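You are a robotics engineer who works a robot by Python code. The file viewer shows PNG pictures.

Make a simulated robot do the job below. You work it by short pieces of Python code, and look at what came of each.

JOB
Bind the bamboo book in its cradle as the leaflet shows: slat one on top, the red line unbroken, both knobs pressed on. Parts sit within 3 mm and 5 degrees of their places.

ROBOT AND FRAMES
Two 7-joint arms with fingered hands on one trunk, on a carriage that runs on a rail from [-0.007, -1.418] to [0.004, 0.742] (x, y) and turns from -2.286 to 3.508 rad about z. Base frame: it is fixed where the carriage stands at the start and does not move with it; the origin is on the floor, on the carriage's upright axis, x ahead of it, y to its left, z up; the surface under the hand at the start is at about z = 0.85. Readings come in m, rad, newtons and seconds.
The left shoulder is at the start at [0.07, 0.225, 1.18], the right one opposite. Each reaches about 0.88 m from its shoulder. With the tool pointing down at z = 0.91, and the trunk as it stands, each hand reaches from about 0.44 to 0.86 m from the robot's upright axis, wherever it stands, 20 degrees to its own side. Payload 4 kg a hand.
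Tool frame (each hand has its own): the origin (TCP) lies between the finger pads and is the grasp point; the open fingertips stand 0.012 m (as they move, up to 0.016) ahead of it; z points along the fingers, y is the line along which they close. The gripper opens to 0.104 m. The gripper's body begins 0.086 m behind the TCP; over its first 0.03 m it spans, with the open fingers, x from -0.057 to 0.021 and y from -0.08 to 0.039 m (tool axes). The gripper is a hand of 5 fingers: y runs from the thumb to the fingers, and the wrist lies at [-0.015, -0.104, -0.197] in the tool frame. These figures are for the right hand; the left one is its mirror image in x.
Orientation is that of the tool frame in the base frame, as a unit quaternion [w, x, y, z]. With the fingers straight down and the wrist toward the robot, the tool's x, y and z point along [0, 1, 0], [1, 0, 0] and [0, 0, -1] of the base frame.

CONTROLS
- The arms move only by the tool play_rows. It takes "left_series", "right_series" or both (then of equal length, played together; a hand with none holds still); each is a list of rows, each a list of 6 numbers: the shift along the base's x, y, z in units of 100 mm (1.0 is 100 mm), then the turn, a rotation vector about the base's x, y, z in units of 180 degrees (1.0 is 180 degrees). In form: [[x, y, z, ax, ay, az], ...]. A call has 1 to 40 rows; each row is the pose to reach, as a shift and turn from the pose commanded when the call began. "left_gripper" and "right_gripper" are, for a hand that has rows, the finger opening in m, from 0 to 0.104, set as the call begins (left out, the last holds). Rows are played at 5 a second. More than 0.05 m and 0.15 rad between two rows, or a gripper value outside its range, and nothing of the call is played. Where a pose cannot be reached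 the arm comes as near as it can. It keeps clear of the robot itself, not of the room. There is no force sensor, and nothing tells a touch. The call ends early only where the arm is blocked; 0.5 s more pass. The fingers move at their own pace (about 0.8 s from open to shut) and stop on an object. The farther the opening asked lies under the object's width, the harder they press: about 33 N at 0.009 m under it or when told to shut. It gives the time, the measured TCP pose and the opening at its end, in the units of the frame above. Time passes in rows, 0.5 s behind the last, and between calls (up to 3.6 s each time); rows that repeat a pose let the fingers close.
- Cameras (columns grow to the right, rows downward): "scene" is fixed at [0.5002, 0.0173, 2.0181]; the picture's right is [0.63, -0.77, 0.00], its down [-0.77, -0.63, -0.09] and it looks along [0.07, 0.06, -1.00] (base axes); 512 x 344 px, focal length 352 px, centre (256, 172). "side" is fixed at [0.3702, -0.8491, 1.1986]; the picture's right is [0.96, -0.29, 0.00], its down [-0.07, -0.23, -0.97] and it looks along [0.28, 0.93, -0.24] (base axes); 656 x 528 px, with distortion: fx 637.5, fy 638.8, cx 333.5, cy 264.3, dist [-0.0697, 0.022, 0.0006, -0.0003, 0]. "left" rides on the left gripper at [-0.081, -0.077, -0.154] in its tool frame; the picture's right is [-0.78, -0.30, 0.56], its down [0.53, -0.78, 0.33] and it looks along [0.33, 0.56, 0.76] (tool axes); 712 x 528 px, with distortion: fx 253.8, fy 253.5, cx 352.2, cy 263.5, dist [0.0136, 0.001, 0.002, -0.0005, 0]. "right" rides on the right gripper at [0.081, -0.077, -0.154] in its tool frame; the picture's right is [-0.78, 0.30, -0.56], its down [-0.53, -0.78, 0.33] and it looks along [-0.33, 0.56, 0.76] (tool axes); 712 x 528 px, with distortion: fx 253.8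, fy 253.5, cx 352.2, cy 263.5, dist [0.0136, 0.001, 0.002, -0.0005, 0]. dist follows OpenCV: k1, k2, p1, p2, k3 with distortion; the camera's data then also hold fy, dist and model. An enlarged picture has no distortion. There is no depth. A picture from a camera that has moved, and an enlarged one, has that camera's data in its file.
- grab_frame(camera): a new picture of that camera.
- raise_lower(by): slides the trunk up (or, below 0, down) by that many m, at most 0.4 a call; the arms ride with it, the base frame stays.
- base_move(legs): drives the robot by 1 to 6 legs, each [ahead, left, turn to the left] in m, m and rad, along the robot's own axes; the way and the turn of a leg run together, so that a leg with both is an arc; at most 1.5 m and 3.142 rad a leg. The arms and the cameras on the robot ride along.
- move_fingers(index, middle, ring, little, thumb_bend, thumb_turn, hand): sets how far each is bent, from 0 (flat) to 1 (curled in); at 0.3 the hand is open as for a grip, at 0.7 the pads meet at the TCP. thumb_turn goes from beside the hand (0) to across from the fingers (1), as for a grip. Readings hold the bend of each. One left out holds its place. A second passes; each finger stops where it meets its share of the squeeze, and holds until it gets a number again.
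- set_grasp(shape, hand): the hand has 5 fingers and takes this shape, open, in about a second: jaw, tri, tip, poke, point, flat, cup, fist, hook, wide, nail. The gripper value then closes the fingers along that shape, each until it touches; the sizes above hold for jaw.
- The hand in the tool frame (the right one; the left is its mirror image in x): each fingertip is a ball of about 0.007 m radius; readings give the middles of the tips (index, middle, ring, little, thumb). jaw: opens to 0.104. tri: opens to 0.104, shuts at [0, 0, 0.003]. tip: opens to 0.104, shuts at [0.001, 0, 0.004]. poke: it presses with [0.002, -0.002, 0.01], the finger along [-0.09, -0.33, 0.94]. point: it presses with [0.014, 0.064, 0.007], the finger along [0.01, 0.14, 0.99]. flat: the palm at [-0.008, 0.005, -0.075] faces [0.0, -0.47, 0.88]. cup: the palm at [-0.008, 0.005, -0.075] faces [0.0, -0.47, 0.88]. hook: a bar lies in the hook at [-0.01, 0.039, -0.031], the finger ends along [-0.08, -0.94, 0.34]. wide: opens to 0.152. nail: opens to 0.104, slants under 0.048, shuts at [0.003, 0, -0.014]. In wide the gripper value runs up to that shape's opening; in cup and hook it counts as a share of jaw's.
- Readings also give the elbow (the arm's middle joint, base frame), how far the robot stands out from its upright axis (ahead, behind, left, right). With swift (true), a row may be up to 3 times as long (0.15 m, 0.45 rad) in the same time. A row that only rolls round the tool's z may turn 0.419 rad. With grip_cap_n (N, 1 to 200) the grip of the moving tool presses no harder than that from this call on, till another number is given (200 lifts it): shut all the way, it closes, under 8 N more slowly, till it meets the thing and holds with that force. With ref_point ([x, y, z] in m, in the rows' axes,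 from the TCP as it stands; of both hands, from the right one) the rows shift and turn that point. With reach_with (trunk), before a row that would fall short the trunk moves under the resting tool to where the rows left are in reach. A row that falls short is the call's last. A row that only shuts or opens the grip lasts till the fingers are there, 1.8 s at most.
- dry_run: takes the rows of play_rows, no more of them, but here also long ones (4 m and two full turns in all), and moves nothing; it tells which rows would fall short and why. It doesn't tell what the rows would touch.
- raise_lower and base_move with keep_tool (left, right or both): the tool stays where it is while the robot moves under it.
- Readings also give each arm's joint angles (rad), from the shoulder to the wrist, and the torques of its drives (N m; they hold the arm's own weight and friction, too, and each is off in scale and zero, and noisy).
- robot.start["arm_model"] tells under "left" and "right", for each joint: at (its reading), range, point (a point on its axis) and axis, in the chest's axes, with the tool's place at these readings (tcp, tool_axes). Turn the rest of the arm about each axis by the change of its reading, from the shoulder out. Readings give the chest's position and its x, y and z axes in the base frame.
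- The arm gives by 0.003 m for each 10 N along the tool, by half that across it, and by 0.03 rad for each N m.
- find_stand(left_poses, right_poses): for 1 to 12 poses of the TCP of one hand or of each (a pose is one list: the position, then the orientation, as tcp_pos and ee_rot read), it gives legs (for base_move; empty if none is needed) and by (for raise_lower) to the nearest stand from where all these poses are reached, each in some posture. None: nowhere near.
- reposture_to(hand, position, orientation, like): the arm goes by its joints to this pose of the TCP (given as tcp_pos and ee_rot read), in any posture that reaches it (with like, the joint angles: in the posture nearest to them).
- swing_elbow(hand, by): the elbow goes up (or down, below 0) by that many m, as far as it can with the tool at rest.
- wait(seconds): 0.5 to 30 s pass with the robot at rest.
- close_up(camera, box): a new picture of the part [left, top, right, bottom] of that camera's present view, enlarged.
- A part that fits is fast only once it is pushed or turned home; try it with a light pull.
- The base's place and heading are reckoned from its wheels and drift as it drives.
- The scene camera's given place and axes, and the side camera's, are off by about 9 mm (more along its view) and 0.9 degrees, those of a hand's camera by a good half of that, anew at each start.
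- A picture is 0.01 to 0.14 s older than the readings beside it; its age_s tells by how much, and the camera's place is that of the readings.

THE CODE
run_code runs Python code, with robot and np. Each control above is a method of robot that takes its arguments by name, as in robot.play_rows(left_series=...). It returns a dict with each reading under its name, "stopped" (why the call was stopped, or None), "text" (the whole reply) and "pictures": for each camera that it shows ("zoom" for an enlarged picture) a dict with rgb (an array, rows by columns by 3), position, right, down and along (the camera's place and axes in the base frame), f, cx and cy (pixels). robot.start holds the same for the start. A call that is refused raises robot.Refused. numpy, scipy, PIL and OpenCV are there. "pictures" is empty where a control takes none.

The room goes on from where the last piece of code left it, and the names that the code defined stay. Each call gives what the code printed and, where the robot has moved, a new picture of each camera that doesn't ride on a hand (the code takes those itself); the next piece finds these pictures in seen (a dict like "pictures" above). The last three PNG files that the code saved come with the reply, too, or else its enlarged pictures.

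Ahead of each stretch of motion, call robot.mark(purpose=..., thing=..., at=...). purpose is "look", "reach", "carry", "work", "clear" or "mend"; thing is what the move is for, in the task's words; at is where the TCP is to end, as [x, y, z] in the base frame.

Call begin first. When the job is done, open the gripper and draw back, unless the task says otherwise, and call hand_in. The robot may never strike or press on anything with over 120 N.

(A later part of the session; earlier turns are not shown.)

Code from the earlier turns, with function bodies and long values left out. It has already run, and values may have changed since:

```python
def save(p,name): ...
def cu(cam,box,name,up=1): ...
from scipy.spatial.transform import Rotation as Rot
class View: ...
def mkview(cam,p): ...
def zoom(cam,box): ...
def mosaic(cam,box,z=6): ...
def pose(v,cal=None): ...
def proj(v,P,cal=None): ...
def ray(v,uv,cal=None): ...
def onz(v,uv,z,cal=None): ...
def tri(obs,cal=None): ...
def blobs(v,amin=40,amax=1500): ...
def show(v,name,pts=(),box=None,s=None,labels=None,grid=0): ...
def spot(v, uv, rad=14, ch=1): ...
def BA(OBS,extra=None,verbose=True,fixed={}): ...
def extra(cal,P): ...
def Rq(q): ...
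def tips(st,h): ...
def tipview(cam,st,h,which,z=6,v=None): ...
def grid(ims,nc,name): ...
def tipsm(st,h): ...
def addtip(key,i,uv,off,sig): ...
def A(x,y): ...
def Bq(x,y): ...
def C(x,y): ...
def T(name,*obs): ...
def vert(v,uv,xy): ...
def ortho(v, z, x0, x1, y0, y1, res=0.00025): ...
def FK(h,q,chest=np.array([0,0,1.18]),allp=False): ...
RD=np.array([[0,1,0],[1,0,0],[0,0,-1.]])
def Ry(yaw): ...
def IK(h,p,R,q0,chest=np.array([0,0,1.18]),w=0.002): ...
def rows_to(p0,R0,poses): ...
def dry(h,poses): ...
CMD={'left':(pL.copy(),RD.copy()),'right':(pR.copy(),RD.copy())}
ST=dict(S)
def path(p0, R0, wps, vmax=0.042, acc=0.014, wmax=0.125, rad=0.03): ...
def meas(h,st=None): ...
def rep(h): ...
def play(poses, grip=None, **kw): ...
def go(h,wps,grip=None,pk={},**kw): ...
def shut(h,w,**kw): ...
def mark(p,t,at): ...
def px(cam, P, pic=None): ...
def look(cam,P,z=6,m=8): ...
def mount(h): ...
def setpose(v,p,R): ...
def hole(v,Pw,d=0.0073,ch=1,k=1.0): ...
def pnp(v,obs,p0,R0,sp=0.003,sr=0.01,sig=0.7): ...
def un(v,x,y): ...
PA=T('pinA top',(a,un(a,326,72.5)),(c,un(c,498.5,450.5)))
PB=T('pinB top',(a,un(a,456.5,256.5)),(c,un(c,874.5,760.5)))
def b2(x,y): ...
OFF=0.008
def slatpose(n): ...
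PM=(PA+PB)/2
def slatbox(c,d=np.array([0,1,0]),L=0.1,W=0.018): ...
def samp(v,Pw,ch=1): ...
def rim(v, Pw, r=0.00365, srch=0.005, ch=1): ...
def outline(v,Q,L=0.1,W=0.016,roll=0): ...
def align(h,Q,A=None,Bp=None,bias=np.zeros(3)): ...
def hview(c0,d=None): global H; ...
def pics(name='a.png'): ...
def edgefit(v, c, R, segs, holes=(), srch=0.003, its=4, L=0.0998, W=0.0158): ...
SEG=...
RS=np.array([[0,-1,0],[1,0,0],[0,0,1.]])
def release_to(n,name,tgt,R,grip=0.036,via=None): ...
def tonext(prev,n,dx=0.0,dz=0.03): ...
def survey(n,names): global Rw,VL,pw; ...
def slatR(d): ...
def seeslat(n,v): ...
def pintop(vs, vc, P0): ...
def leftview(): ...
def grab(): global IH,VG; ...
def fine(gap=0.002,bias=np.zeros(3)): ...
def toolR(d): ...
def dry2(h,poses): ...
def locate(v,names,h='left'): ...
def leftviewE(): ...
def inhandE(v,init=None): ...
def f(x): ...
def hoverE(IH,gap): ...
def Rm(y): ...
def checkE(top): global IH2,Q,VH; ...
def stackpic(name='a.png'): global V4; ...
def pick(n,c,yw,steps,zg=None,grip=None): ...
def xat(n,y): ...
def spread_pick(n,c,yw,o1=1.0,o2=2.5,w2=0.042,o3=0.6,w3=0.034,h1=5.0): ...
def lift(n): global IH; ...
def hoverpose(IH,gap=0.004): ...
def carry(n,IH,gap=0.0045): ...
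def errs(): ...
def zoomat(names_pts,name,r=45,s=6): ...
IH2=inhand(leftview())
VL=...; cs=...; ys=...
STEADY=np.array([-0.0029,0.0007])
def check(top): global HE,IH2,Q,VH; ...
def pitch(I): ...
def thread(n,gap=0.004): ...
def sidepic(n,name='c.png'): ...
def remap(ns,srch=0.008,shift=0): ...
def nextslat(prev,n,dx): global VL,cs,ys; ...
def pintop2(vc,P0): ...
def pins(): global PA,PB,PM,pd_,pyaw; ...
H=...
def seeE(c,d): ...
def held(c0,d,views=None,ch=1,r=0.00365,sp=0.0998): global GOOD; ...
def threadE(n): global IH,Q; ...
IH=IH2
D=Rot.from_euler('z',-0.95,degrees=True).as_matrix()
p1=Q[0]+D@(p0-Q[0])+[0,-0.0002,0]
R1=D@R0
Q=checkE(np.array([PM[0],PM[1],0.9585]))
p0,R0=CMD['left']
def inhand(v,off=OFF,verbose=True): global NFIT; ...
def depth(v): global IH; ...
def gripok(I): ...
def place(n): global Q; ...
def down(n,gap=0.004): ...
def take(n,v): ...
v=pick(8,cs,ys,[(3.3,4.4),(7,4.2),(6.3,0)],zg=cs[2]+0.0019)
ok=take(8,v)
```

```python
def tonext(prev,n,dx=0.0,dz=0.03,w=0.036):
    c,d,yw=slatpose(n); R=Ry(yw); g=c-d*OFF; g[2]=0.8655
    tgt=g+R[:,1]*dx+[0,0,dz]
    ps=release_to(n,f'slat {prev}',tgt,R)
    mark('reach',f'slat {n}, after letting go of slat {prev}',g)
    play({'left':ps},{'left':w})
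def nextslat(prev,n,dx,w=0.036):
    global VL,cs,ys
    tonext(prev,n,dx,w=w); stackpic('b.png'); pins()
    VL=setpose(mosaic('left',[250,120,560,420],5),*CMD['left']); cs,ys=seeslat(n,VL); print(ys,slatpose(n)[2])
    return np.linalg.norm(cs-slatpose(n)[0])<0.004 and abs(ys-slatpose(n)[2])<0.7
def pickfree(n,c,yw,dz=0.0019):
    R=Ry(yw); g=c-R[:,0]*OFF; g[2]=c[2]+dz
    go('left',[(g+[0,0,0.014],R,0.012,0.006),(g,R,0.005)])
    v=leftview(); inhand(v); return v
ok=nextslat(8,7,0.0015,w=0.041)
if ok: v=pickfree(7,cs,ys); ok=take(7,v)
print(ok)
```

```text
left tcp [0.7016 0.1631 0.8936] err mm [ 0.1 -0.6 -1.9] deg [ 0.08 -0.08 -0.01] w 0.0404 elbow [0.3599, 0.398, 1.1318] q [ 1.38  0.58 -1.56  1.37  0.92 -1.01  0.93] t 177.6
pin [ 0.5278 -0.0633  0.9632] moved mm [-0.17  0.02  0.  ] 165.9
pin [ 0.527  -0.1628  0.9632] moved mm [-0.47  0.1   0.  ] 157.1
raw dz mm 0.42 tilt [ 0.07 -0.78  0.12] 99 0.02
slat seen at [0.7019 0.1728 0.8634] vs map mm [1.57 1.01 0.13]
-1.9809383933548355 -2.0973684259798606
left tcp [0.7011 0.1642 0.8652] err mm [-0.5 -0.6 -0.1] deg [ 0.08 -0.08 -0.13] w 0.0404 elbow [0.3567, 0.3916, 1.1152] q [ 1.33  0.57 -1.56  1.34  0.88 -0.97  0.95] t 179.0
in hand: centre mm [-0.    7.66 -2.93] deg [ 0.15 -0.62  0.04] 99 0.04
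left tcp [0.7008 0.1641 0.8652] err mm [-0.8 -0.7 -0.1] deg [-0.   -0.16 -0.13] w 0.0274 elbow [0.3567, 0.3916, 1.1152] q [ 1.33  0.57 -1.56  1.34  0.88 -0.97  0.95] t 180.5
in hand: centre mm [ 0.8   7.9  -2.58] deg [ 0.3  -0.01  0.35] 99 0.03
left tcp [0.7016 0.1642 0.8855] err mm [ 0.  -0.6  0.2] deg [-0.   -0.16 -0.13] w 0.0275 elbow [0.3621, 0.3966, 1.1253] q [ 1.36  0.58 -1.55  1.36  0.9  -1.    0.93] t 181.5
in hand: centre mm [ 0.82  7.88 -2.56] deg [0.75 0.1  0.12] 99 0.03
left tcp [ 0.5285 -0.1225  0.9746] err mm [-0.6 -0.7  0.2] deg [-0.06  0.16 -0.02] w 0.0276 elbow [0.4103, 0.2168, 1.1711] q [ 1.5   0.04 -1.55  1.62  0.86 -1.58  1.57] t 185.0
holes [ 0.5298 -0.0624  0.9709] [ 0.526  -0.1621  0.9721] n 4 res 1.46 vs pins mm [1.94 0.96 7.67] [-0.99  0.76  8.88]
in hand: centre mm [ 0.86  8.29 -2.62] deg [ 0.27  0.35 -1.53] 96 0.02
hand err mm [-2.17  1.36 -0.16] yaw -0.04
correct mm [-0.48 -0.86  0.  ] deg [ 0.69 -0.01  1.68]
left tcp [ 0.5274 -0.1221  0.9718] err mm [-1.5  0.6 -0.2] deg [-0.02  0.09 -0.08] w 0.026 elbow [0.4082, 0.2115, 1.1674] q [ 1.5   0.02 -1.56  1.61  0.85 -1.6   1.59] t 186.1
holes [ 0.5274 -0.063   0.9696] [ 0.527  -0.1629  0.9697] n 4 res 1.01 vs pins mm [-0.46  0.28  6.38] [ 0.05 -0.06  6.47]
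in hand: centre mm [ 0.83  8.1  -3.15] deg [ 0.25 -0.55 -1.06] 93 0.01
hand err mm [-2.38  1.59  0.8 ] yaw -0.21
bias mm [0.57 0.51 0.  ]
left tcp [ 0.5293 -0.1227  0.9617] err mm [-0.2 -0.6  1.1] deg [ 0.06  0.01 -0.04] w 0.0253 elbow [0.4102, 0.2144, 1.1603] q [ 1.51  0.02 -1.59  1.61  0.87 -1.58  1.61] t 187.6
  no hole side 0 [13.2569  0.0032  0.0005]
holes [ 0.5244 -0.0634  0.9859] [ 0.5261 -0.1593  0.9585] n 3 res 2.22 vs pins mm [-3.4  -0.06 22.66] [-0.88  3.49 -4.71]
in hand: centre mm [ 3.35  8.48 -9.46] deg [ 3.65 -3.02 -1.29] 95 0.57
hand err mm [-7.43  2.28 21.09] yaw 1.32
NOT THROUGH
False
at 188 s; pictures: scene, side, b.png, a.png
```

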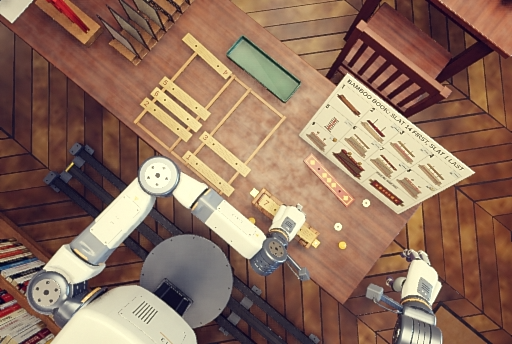

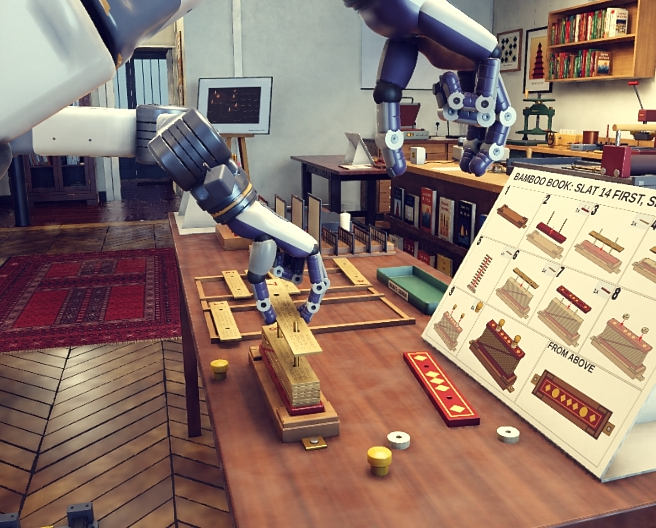

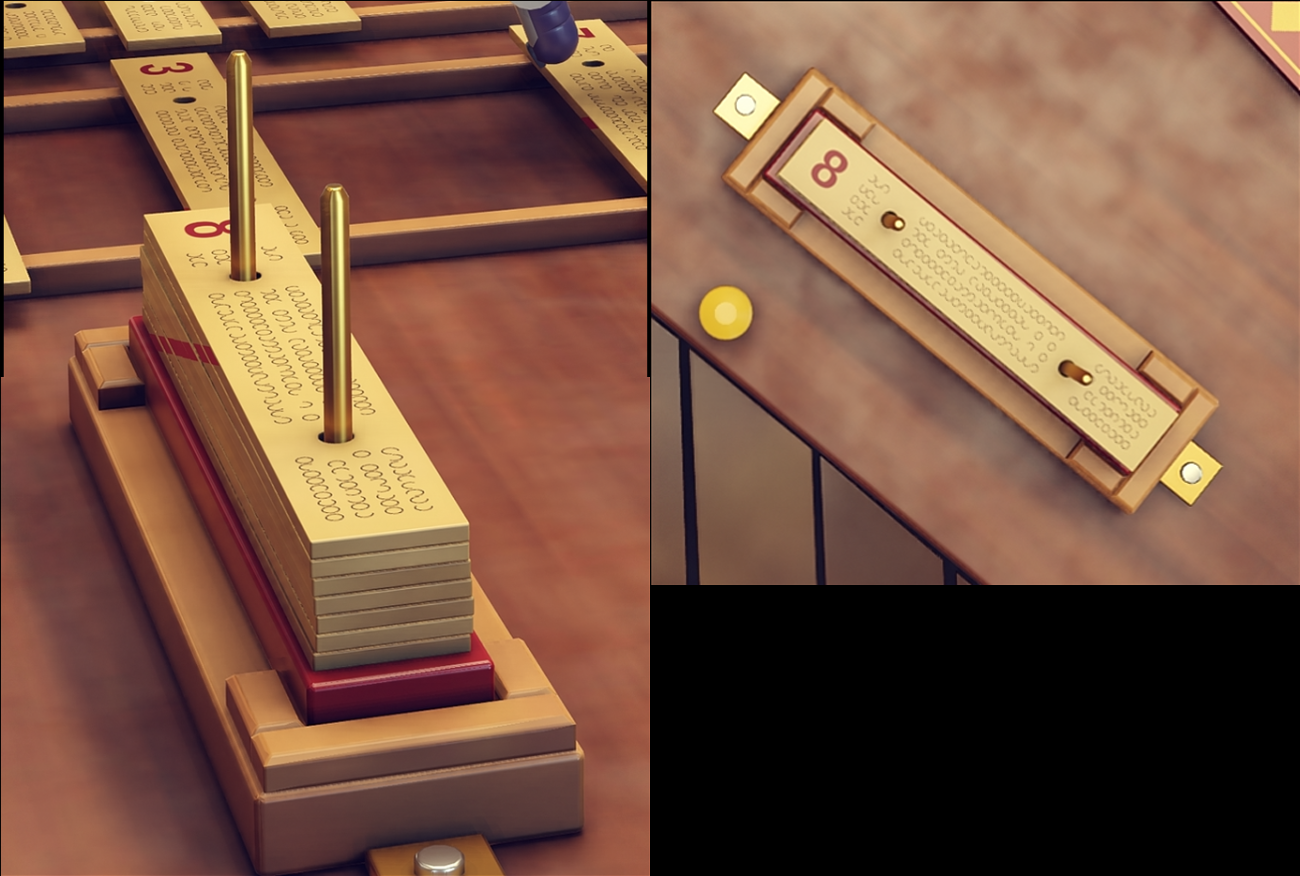

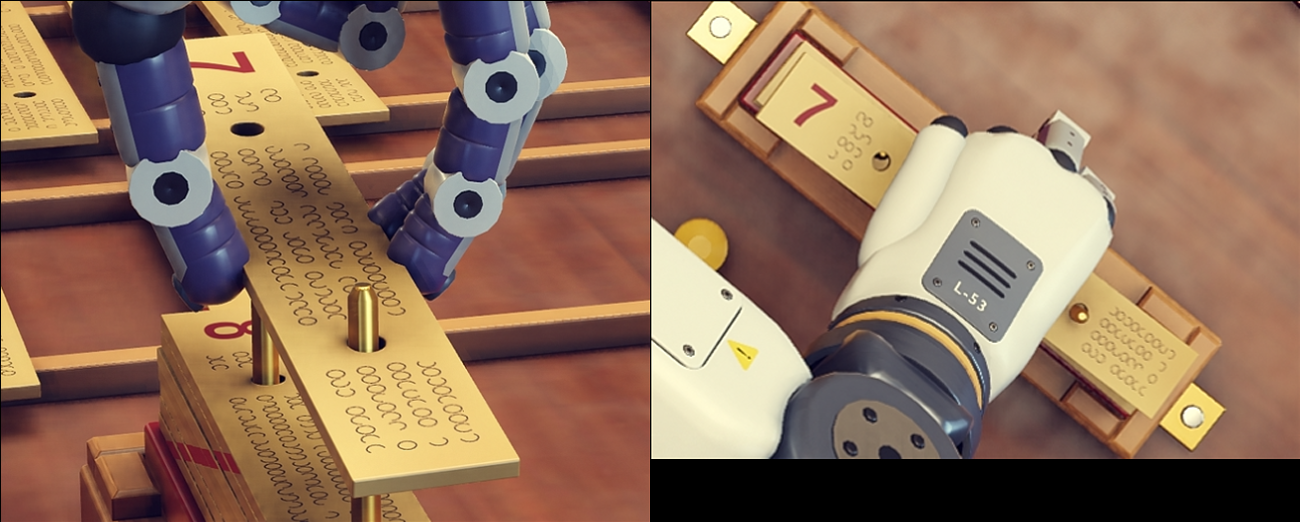

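```python
def rimpt(v,P0,srch=0.005):
    x=rim(v,P0,srch=srch); return None if x is None else x[0]
obsA=[(H[k],rimpt(H[k],PA+[-0.002,-0.001,0.004])) for k in('scene','side')]
obsB=[(H[k],rimpt(H[k],PB+[0,0,-0.012])) for k in('scene','side')]
qa=T('a',*obsA); qb=T('b',*obsB); print((qa-PA)*1000,(qb-PB)*1000)
for P0 in (PA,PB): print(((pintop2(H['scene'],P0)[0]-[0.0002,0,0]-P0)*1000).round(2))
zoomat((PA,PB),'a.png')
```

```text
a [ 0.5249 -0.0648  0.967 ] [array([ 0., -0.]), array([-0.1,  0. ])]
b [ 0.5275 -0.1609  0.9503] [array([ 1.4, -1.1]), array([-4.6,  0.4])]
[-2.927  -1.4778  3.7546] [  0.5358   1.9035 -12.9133]
[0.35 0.12 0.  ]
[ 0.42 -0.07  0.  ]
at 188 s; pictures: a.png
```

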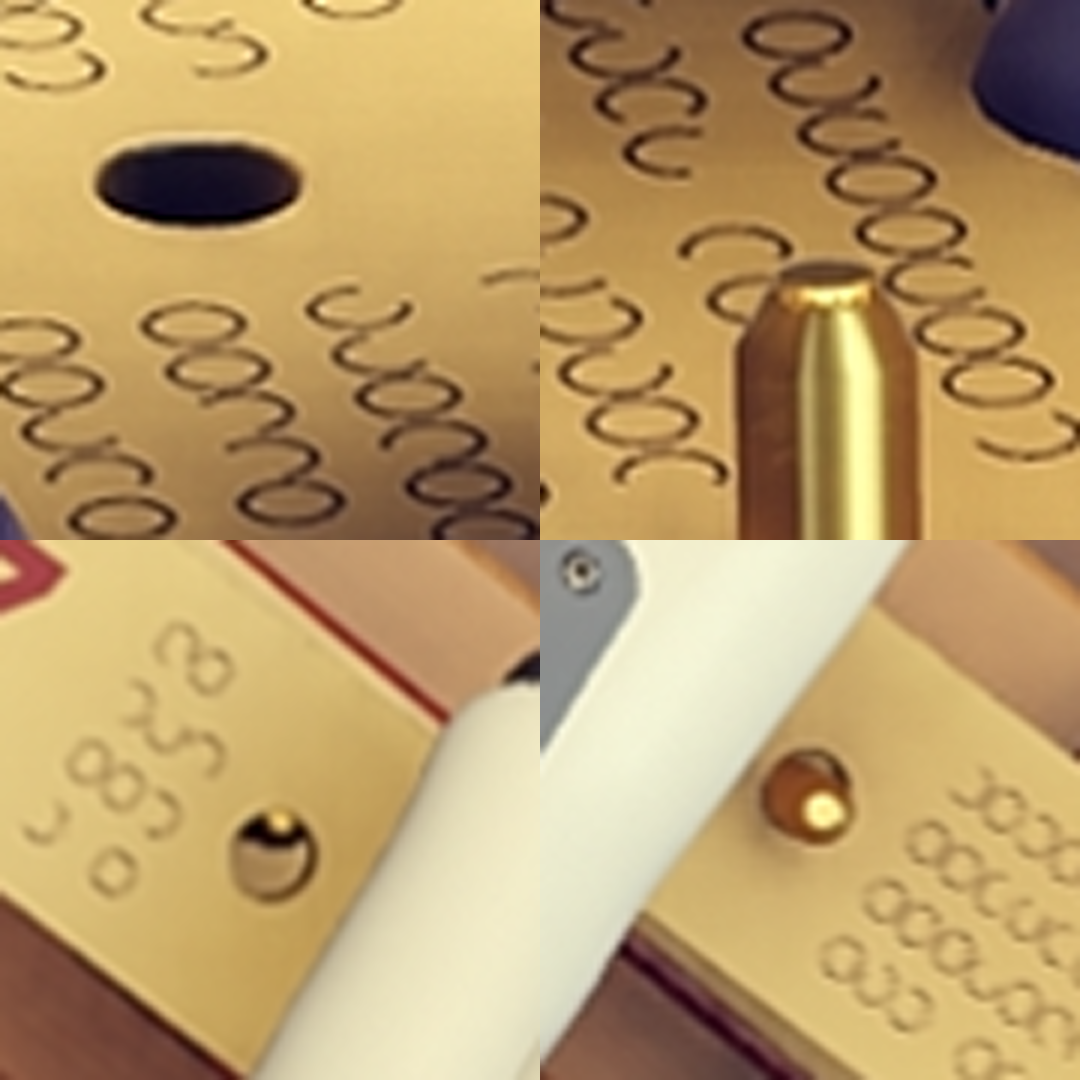

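```python
mark('mend','slat 7, caught on a pin tip',CMD['left'][0])
p0,R0=CMD['left']; piv=np.array([PB[0],PB[1]+0.013,p0[2]]); D=Rot.from_euler('z',-2.1,degrees=True).as_matrix()
p1=piv+D@(p0-piv)+[0,0,0.0075]; R1=D@R0
go('left',[(p0+[0,0,0.005],R0,0.003,0.001),(p1,R1,0.003)])
pins_old=(PA.copy(),PB.copy())
Q=check(np.array([PM[0],PM[1],0.9655])); zoomat((PA,PB),'b.png',s=4)
```

```text
left tcp [ 0.5292 -0.1233  0.9688] err mm [-1.3 -1.   0.7] deg [0.06 0.01 0.28] w 0.0249 elbow [0.412, 0.2118, 1.1671] q [ 1.52  0.03 -1.57  1.61  0.87 -1.57  1.57] t 189.2
holes [ 0.5299 -0.0636  0.9682] [ 0.5269 -0.1633  0.9639] n 4 res 1.27 vs pins mm [ 2.01 -0.32  4.95] [-0.1  -0.46  0.64]
in hand: centre mm [ 0.68  8.1  -2.38] deg [ 2.63 -0.91 -0.78] 94 0.01
hand err mm [-2.99  0.72  0.33] yaw 0.29
at 189 s; pictures: scene, side, a.png, b.png
```

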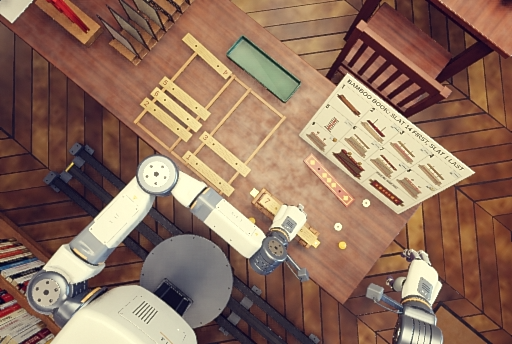

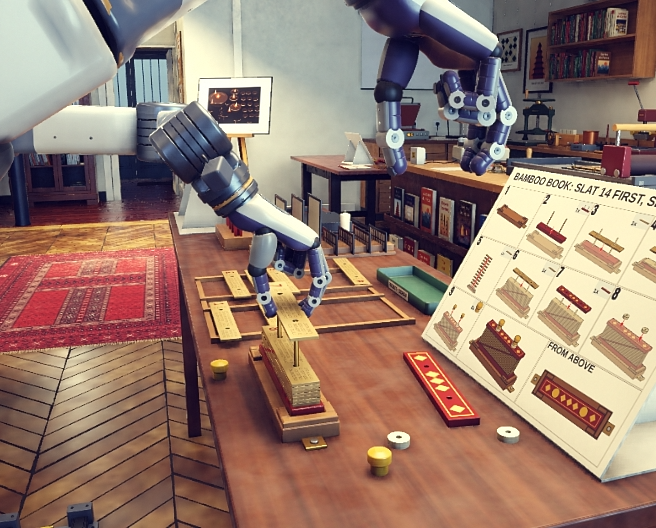

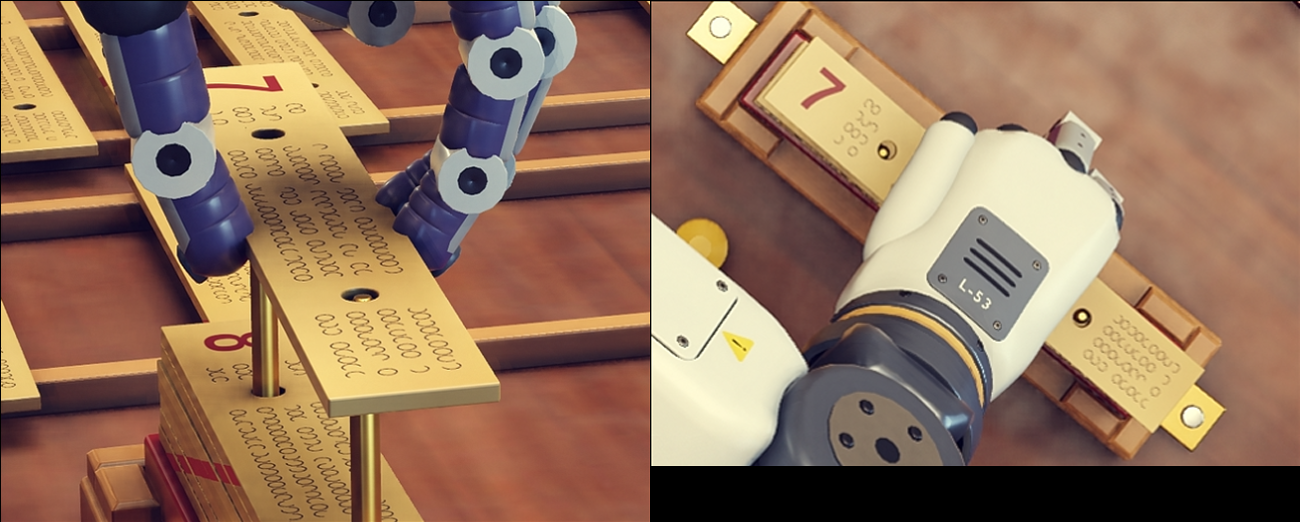

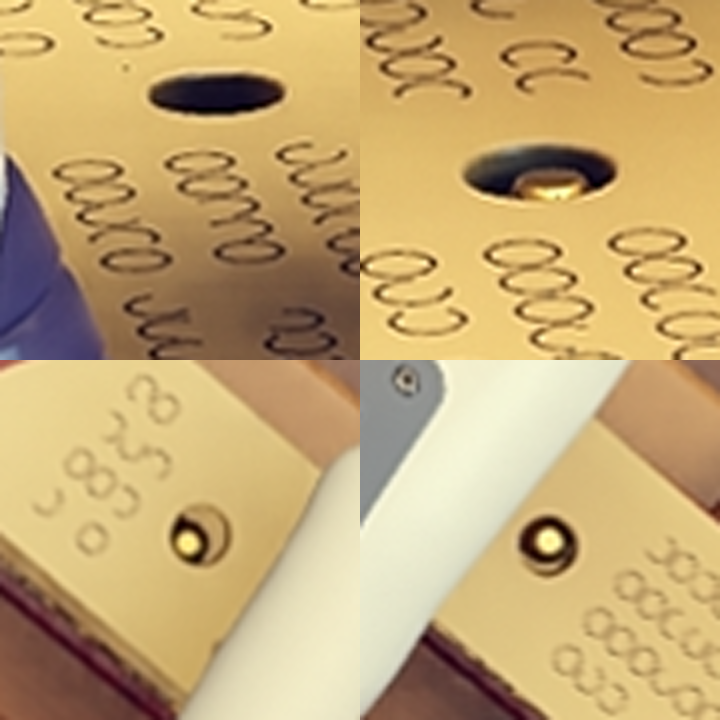

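```python
pins()
p0,R0=CMD['left']; e=errs(); print(e*1000)
D=Rot.from_euler('z',(e[0,0]-e[1,0])/0.0998).as_matrix(); c=Q.mean(0)
p1=c+D@(p0-c)-np.append(e.mean(0),0); R1=D@R0
play({'left':[(p1,R1),(p1+[0,0,-0.0007],R1)]})
Q=check(np.array([PM[0],PM[1],0.9655]))
if GOOD and np.linalg.norm(errs(),axis=1).max()<0.001:
    p0,R0=CMD['left']; pit=pitch(IH2); b=np.append(-errs().mean(0)*0.6,0)
    go('left',[(p0+b+[0,0,-0.009],R0,0.0025)])
    Q=check(np.array([PM[0],PM[1],0.9565]))
    if GOOD and abs(pitch(IH2)-pit)<2.5 and Q[:,2].max()<PM[2]-0.001: mark('carry','slat 7 down the pins',[0.53,-0.123,0.919]); print(down(7))
```

```text
pin [ 0.5282 -0.0634  0.9632] moved mm [ 0.35 -0.04  0.  ] 138.8
pin [ 0.5274 -0.163   0.9632] moved mm [ 0.46 -0.19  0.  ] 205.1
[[ 1.6598 -0.2823]
 [-0.5649 -0.2711]]
left tcp [ 0.5299 -0.1221  0.9664] err mm [-0.2 -0.2 -1. ] deg [-0.02  0.09 -0.03] w 0.0249 elbow [0.4087, 0.2129, 1.1667] q [ 1.52  0.02 -1.57  1.61  0.87 -1.58  1.58] t 189.9
holes [ 0.5291 -0.0637  0.9675] [ 0.5274 -0.1634  0.9634] n 4 res 1.59 vs pins mm [ 0.95 -0.39  4.22] [-0.03 -0.38  0.19]
in hand: centre mm [ 0.77  8.17 -2.5 ] deg [ 2.39 -0.87 -1.08] 93 0.03
hand err mm [-2.63  0.19  0.56] yaw 0.03
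at 190 s; pictures: scene, side, a.png
```

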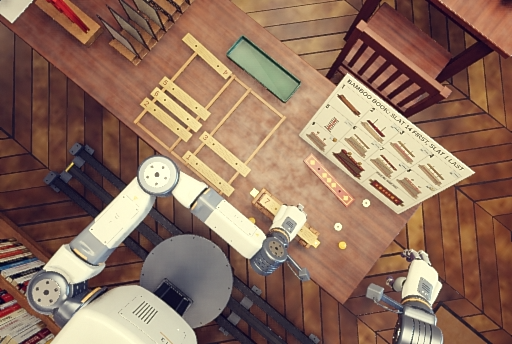

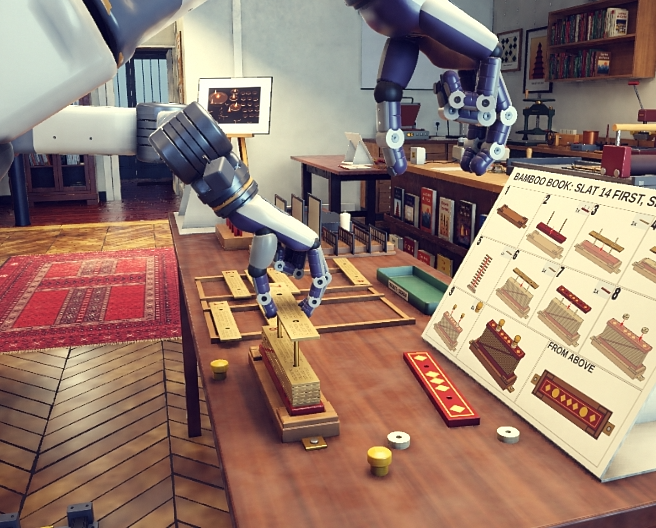

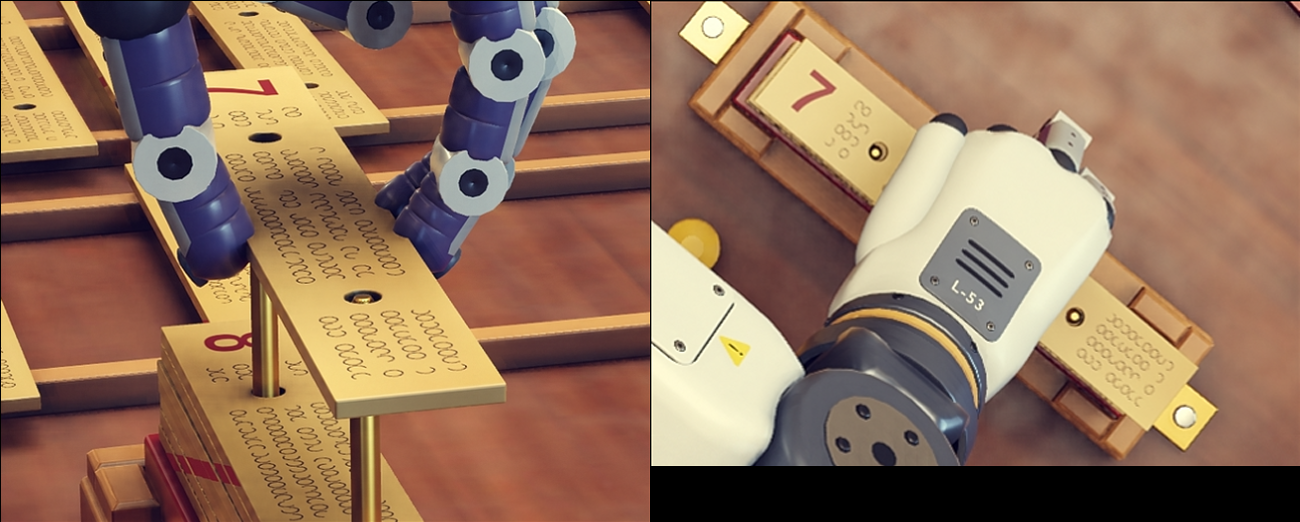

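```python
def thread(n,gap=0.004):
    p0,R0=CMD['left']; zt=Q.mean(0)[2]; z1=PM[2]-0.005; pit=pitch(IH2)
    e=errs(); b=np.append(-e.mean(0)+0.7*(HE[:2]-STEADY),0)
    R1=Rot.from_euler('z',(e[0,0]-e[1,0])/0.1*0.7).as_matrix()@R0; print('bias mm',(b*1000).round(2))
    go('left',[(p0+b*0.8+[0,0,PM[2]+0.004-zt],R1,0.002,0.001),(p0+b+[0,0,z1-zt],R1,0.0025)])
    Q1=check(np.array([PM[0],PM[1],z1]))
    if abs(pitch(IH2)-pit)>2.5 or Q1[:,2].max()>PM[2]-0.001: print('NOT THROUGH'); return False
    return down(n,gap)
p0,R0=CMD['left']
D=Rot.from_euler('z',0.45,degrees=True).as_matrix()
p1=PB+D@(p0-PB)+[-0.0001,0.0004,0]
print((p1-p0)*1000)
mark('carry','slat 7 onto the pins',[0.531,-0.122,0.919])
go('left',[(p1+[0,0,0.0003],D@R0,0.001,0.0005),(p1+[0,0,-0.009],D@R0,0.0025)])
check(np.array([PM[0],PM[1],0.9565])); print(pitch(IH2))
```

```text
[-0.4226  0.42    0.    ]
left tcp [ 0.529  -0.1213  0.9594] err mm [-0.7  0.2  1. ] deg [-0.02  0.09  0.17] w 0.0249 elbow [0.4136, 0.2131, 1.1632] q [ 1.5   0.02 -1.58  1.61  0.86 -1.58  1.6 ] t 191.6
holes [ 0.5277 -0.0629  0.9578] [ 0.5261 -0.1625  0.9561] n 4 res 7.8 vs pins mm [-0.46  0.51 -5.47] [-1.32  0.49 -7.12]
in hand: centre mm [ 0.72  8.06 -2.43] deg [ 1.57 -0.71 -1.06] 97 0.02
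hand err mm [-3.44  0.76  1.  ] yaw -0.36
1.566526760884636
at 192 s; pictures: scene, side, a.png
```

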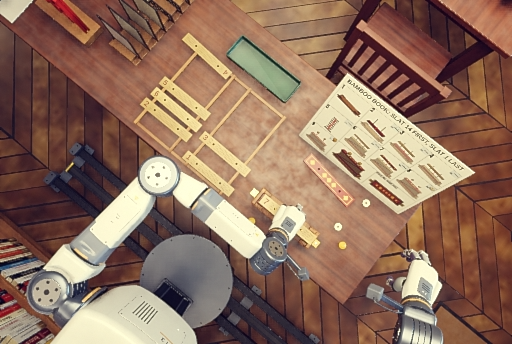

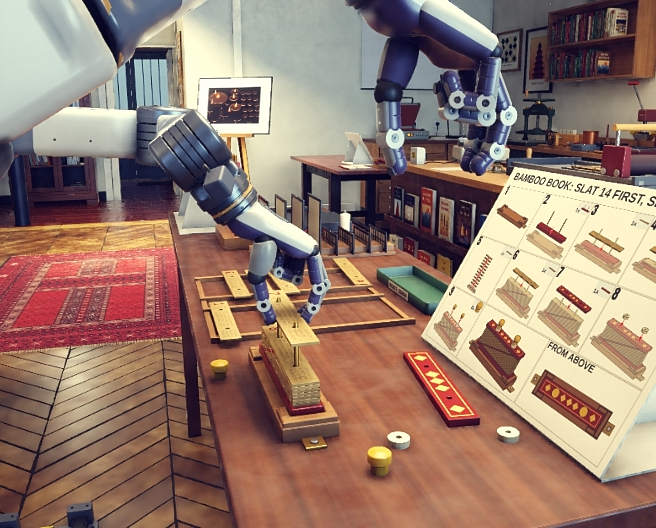

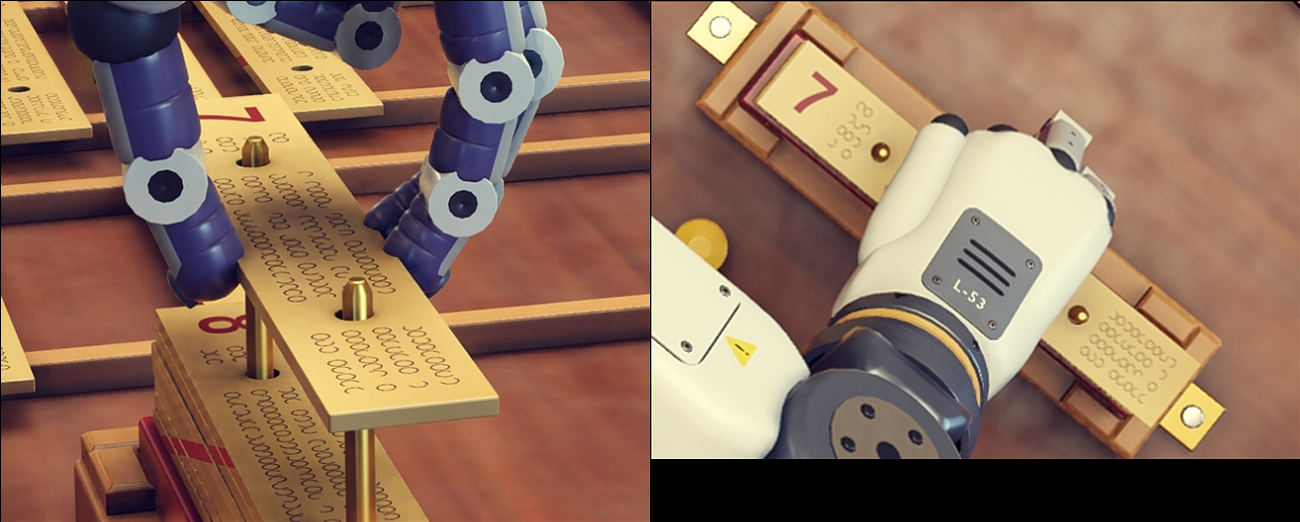

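```python
mark('carry','slat 7 onto the stack',[0.531,-0.122,0.919])
down(7)
remap([2,6,5]); print([ (n,slatpose(n)[0].round(4),round(slatpose(n)[2],2)) for n in (2,6,5)])
```

```text
left tcp [ 0.5292 -0.1218  0.9192] err mm [-0.9 -0.   0.8] deg [-0.02  0.09  0.01] w 0.0249 elbow [0.4129, 0.211, 1.141] q [ 1.46  0.02 -1.65  1.59  0.81 -1.52  1.63] t 192.9
2 [-0. -0.] [ 0. -0.]
6 [-0. -0.] [-0.  0.]
5 [-0. -0.] [-0.  0.]
[(2, array([0.5333, 0.3945, 0.8633]), np.float64(-0.18)), (6, array([0.5801, 0.3908, 0.8633]), np.float64(-1.08)), (5, array([0.6269, 0.3927, 0.8633]), np.float64(-0.26))]
at 193 s; pictures: scene, side, c.png
```

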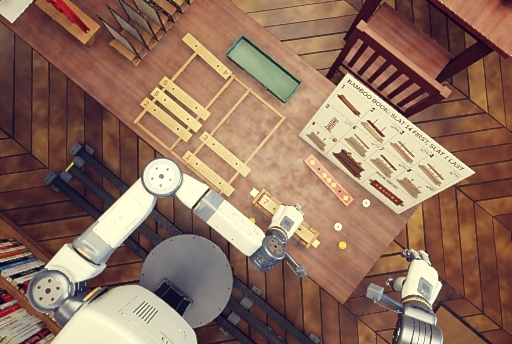

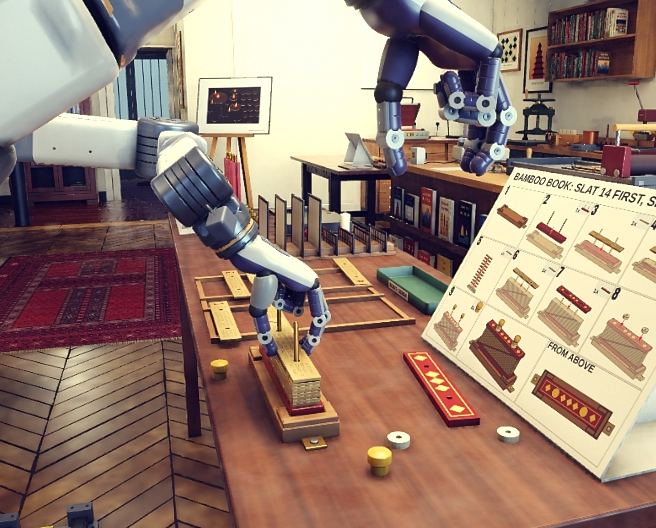

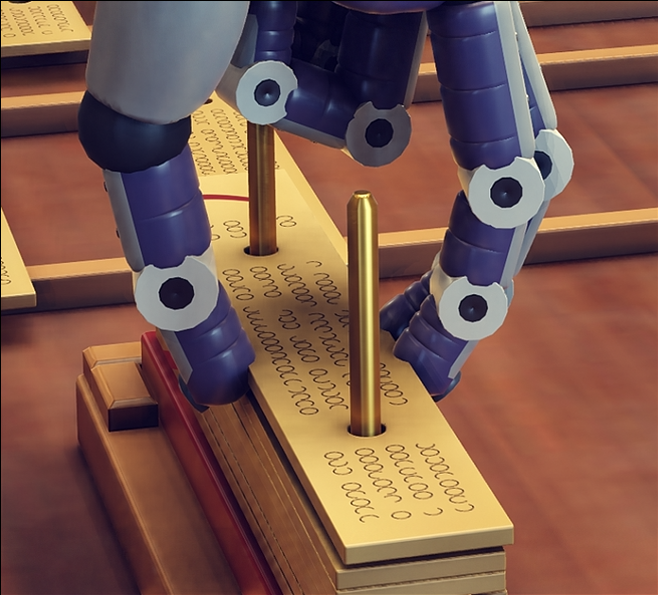

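```python
ok=nextslat(7,6,0.001,w=0.034); print(ok,cs,ys)
show(VL,'c.png',s=0.6)
```

```text
left tcp [0.5789 0.3825 0.8957] err mm [-2.  -0.2  0.2] deg [-0.24 -0.08  0.03] w 0.0332 elbow [0.1934, 0.5417, 1.1533] q [ 1.35  1.25 -1.57  1.76  1.06 -0.84  0.7 ] t 198.1
pin [ 0.528  -0.0633  0.9632] moved mm [-0.17  0.02  0.  ] 162.2
pin [ 0.5273 -0.1629  0.9632] moved mm [-0.08  0.1   0.  ] 162.2
raw dz mm -1.38 tilt [ 0.45 -0.8  -0.07] 99 0.04
slat seen at [0.5807 0.3908 0.8629] vs map mm [ 0.64  0.08 -0.41]
-1.1473953961308012 -1.0844424992315735
True [0.5807 0.3908 0.8629] -1.1473953961308012
at 198 s; pictures: scene, side, b.png, c.png
```

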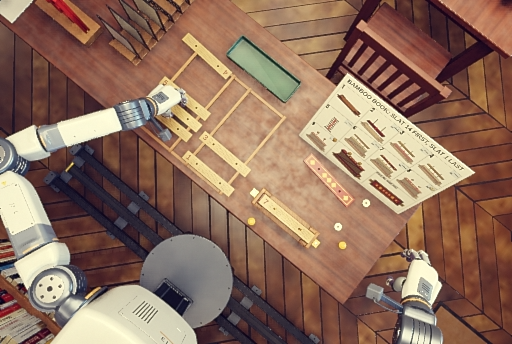

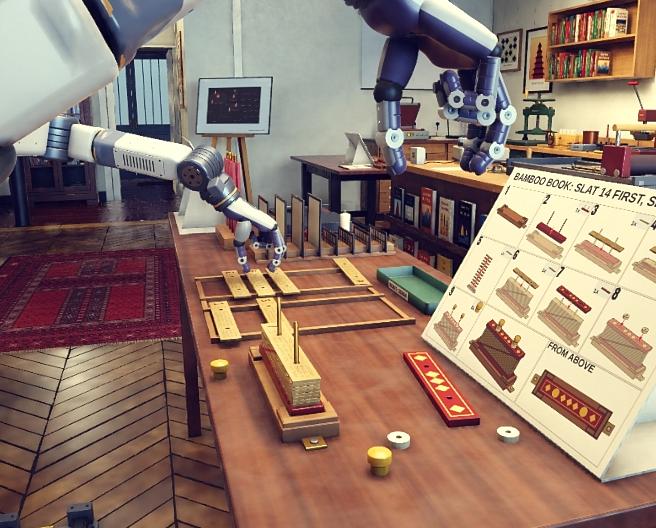

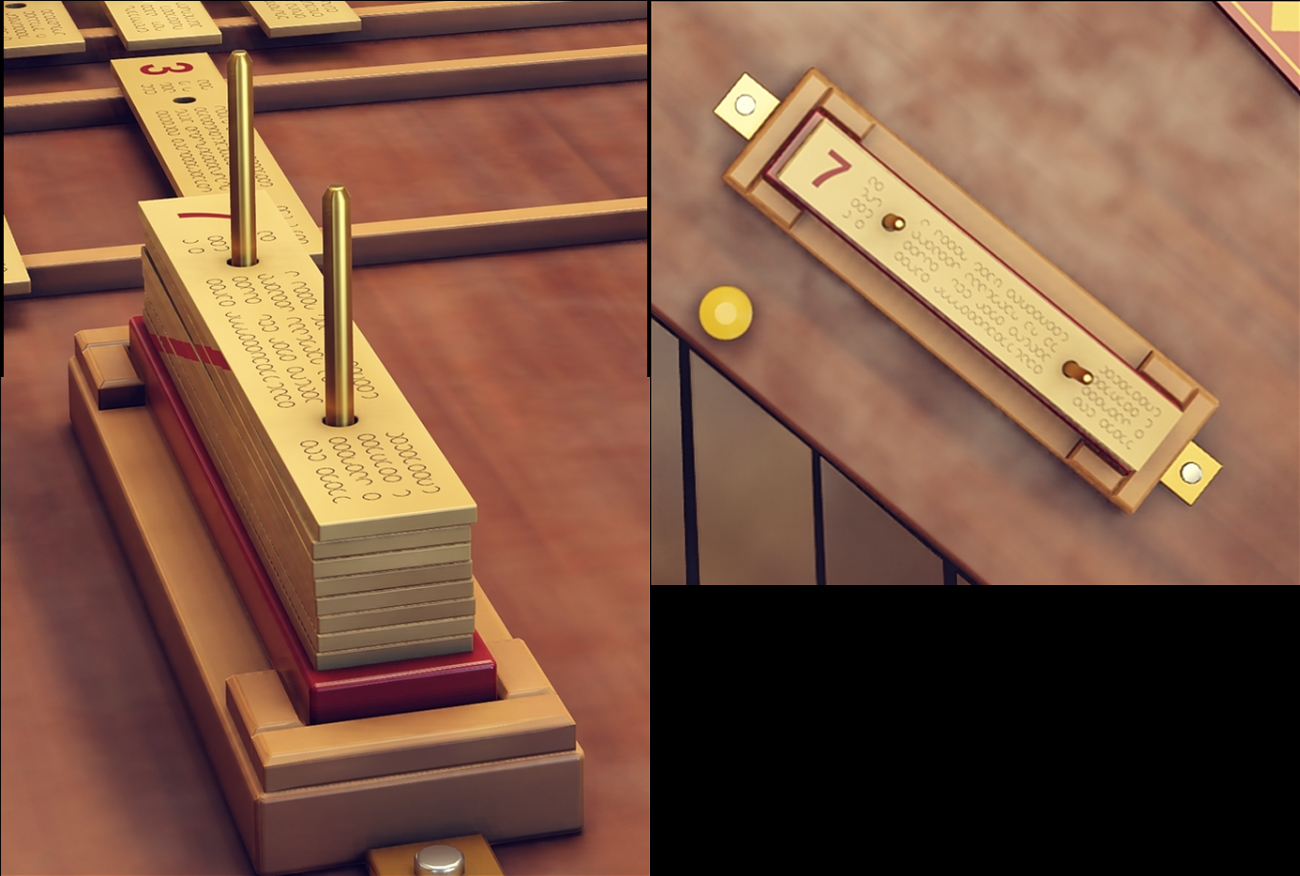

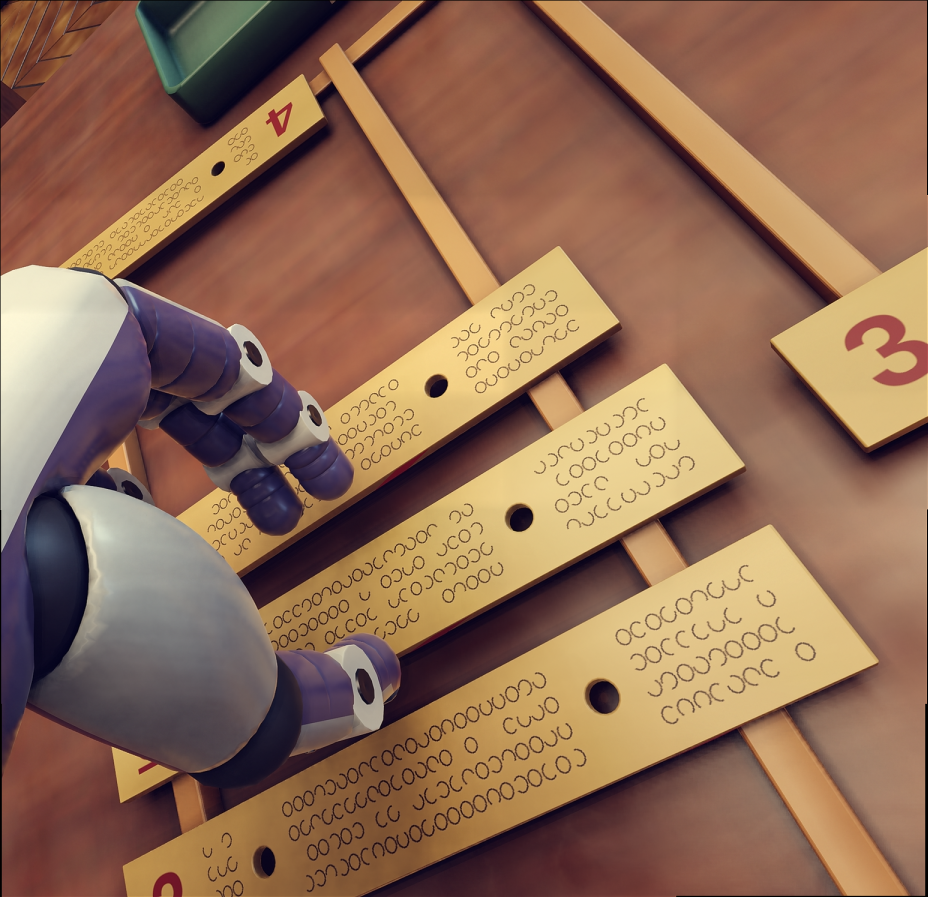

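```python
print(ST['left_fingertips'],ST['left_joint torques'])
r=spread_pick(6,cs,ys,o1=0.6,o2=2.6,w2=0.044,o3=0.6,w3=0.034,h1=5.5)
v=leftview(); show(v,'c.png',s=0.6); remap([2,5],srch=0.012)
```

```text
[[-0.009, 0.0234, 0.0045], [0.0094, 0.0245, 0.0048], [0.0252, -0.0071, -0.0562], [0.0364, -0.0082, -0.0616], [-0.0007, -0.0248, 0.0021]] [10.4, 3.53, 10.88, 1.81, -0.68, 0.47, -0.17]
left tcp [0.5802 0.3825 0.8711] err mm [-0.9 -0.3  0.7] deg [-0.24 -0.08  0.09] w 0.033 elbow [0.1993, 0.5388, 1.1482] q [ 1.3   1.23 -1.58  1.74  1.01 -0.79  0.73] t 199.3
left tcp [0.5822 0.3822 0.8716] err mm [-0.9 -0.6  1.2] deg [-0.24 -0.08  0.09] w 0.0425 elbow [0.2, 0.5402, 1.145] q [ 1.3   1.23 -1.58  1.74  1.02 -0.79  0.72] t 200.2
[10.95, 3.45, 10.0, 1.87, -0.67, 0.48, -0.13]
in hand: centre mm [ 1.32  9.38 -2.87] deg [ 1.37  0.38 -0.07] 28 0.3
left tcp [0.5801 0.3825 0.8645] err mm [-1.  -0.3 -0.4] deg [-0.24 -0.08  0.09] w 0.0335 elbow [0.2015, 0.5361, 1.1465] q [ 1.29  1.23 -1.58  1.73  1.   -0.78  0.73] t 201.5
[10.22, 3.44, 10.18, 1.93, -0.66, 0.47, -0.12]
in hand: centre mm [ 0.39  8.13 -2.64] deg [ 0.42 -0.65 -0.09] 99 0.03
2 hidden [-4.1  0.1]
5 [7.1 0.4] [12.6  0.5]
at 201 s; pictures: scene, side, c.png
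```

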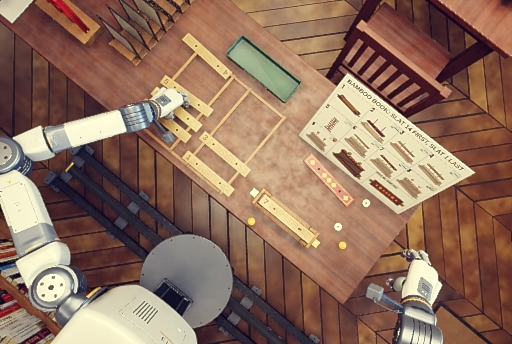

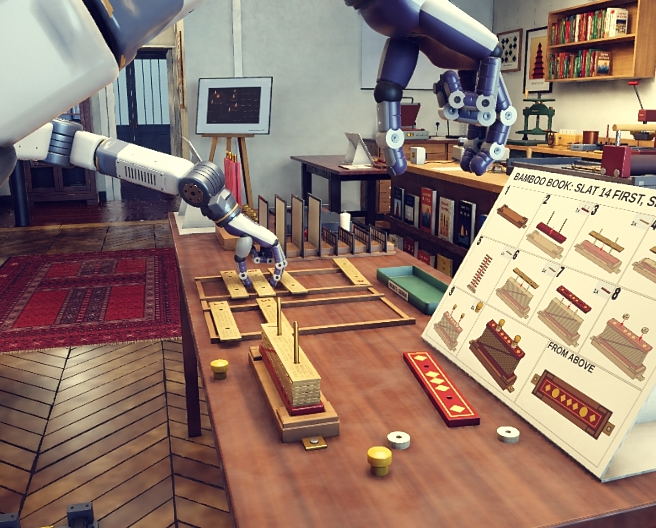

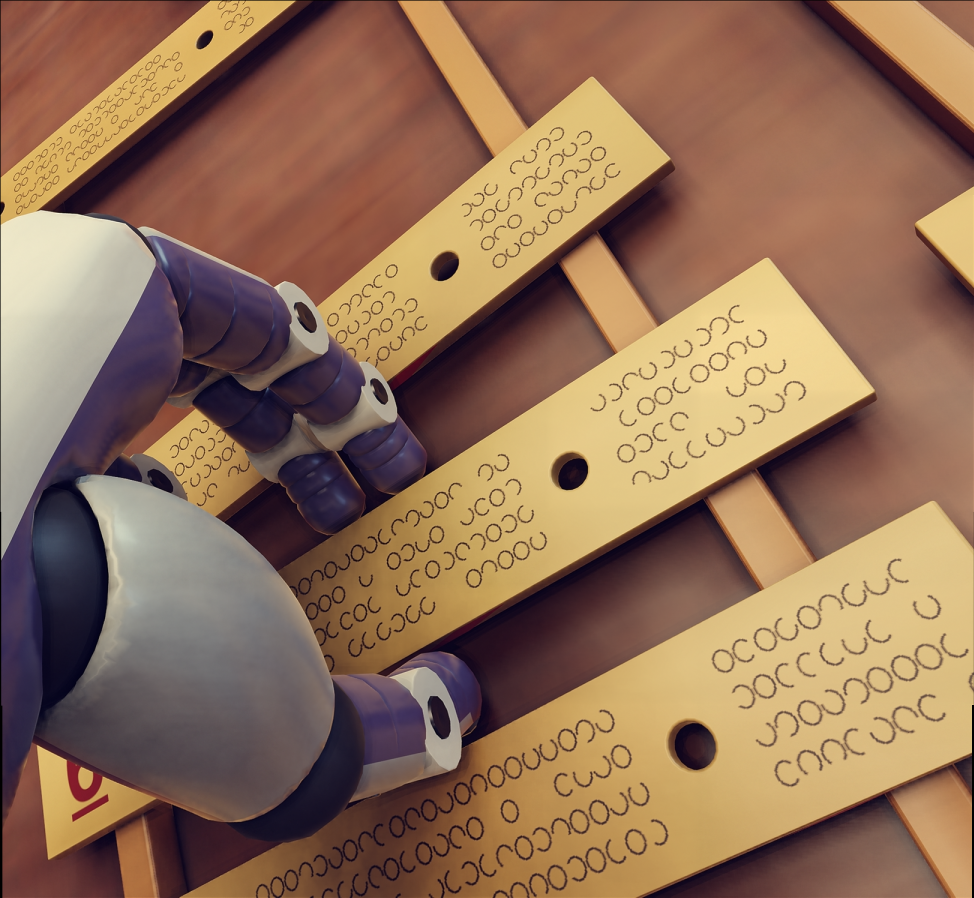

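```python
ok=take(6,v); print(ok)
```

```text
left tcp [0.5801 0.3824 0.8642] err mm [-1.  -0.4 -0.7] deg [-0.24 -0.08  0.09] w 0.0282 elbow [0.1996, 0.5382, 1.1452] q [ 1.29  1.23 -1.58  1.73  1.   -0.78  0.73] t 202.6
in hand: centre mm [ 0.51  8.39 -2.02] deg [ 0.39 -0.25  0.87] 99 0.02
left tcp [0.5811 0.3814 0.8855] err mm [-0.  -1.4  0.6] deg [-0.24 -0.08  0.09] w 0.0274 elbow [0.1959, 0.5427, 1.1482] q [ 1.32  1.24 -1.56  1.75  1.04 -0.82  0.71] t 203.5
in hand: centre mm [ 0.23  8.72 -2.23] deg [-0.72 -0.54  0.39] 99 0.02
left tcp [ 0.5294 -0.1232  0.9744] err mm [-0.5 -0.4  0.5] deg [-0.08 -0.16 -0.2 ] w 0.0266 elbow [0.4085, 0.2114, 1.1697] q [ 1.52  0.02 -1.56  1.61  0.88 -1.59  1.56] t 207.7
holes [ 0.5289 -0.0641  0.9725] [ 0.5271 -0.1638  0.972 ] n 4 res 1.62 vs pins mm [ 0.92 -0.79  9.23] [-0.27 -0.92  8.81]
in hand: centre mm [ 0.74  8.62 -2.36] deg [-0.23 -0.01 -0.17] 96 0.03
hand err mm [-2.77  0.15  0.65] yaw -0.13
correct mm [-0.33  0.85  0.  ] deg [-0.25  0.    0.68]
left tcp [ 0.5299 -0.122   0.9705] err mm [ 0.2 -0.1 -0.4] deg [ 0.16 -0.17 -0.07] w 0.0266 elbow [0.4104, 0.2109, 1.1682] q [ 1.52  0.02 -1.57  1.61  0.87 -1.59  1.57] t 208.4
holes [ 0.5281 -0.0622  0.9692] [ 0.5275 -0.1619  0.9689] n 4 res 1.35 vs pins mm [0.04 1.15 5.96] [0.21 1.   5.67]
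in hand: centre mm [ 0.74  8.63 -2.41] deg [-0.36  0.06 -0.21] 93 0.02
hand err mm [-2.66  1.19  0.52] yaw 0.02
correct mm [-0.12 -1.08  0.  ] deg [-0.17  0.   -0.1 ]
left tcp [ 0.5294 -0.1236  0.9703] err mm [-0.2 -0.6 -0.6] deg [ 0.33 -0.17  0.03] w 0.0277 elbow [0.4081, 0.2086, 1.1652] q [ 1.52  0.01 -1.57  1.6   0.87 -1.59  1.57] t 209.1
holes [ 0.5271 -0.0641  0.9687] [ 0.5276 -0.1638  0.9695] n 4 res 1.4 vs pins mm [-0.9  -0.79  5.48] [ 0.21 -0.93  6.26]
in hand: centre mm [ 0.48  8.41 -2.2 ] deg [-0.91  0.1   0.46] 95 0.03
hand err mm [-2.74  0.55  0.36] yaw -0.02
NOT ALIGNED
False
at 209 s; pictures: scene, side, a.png
```

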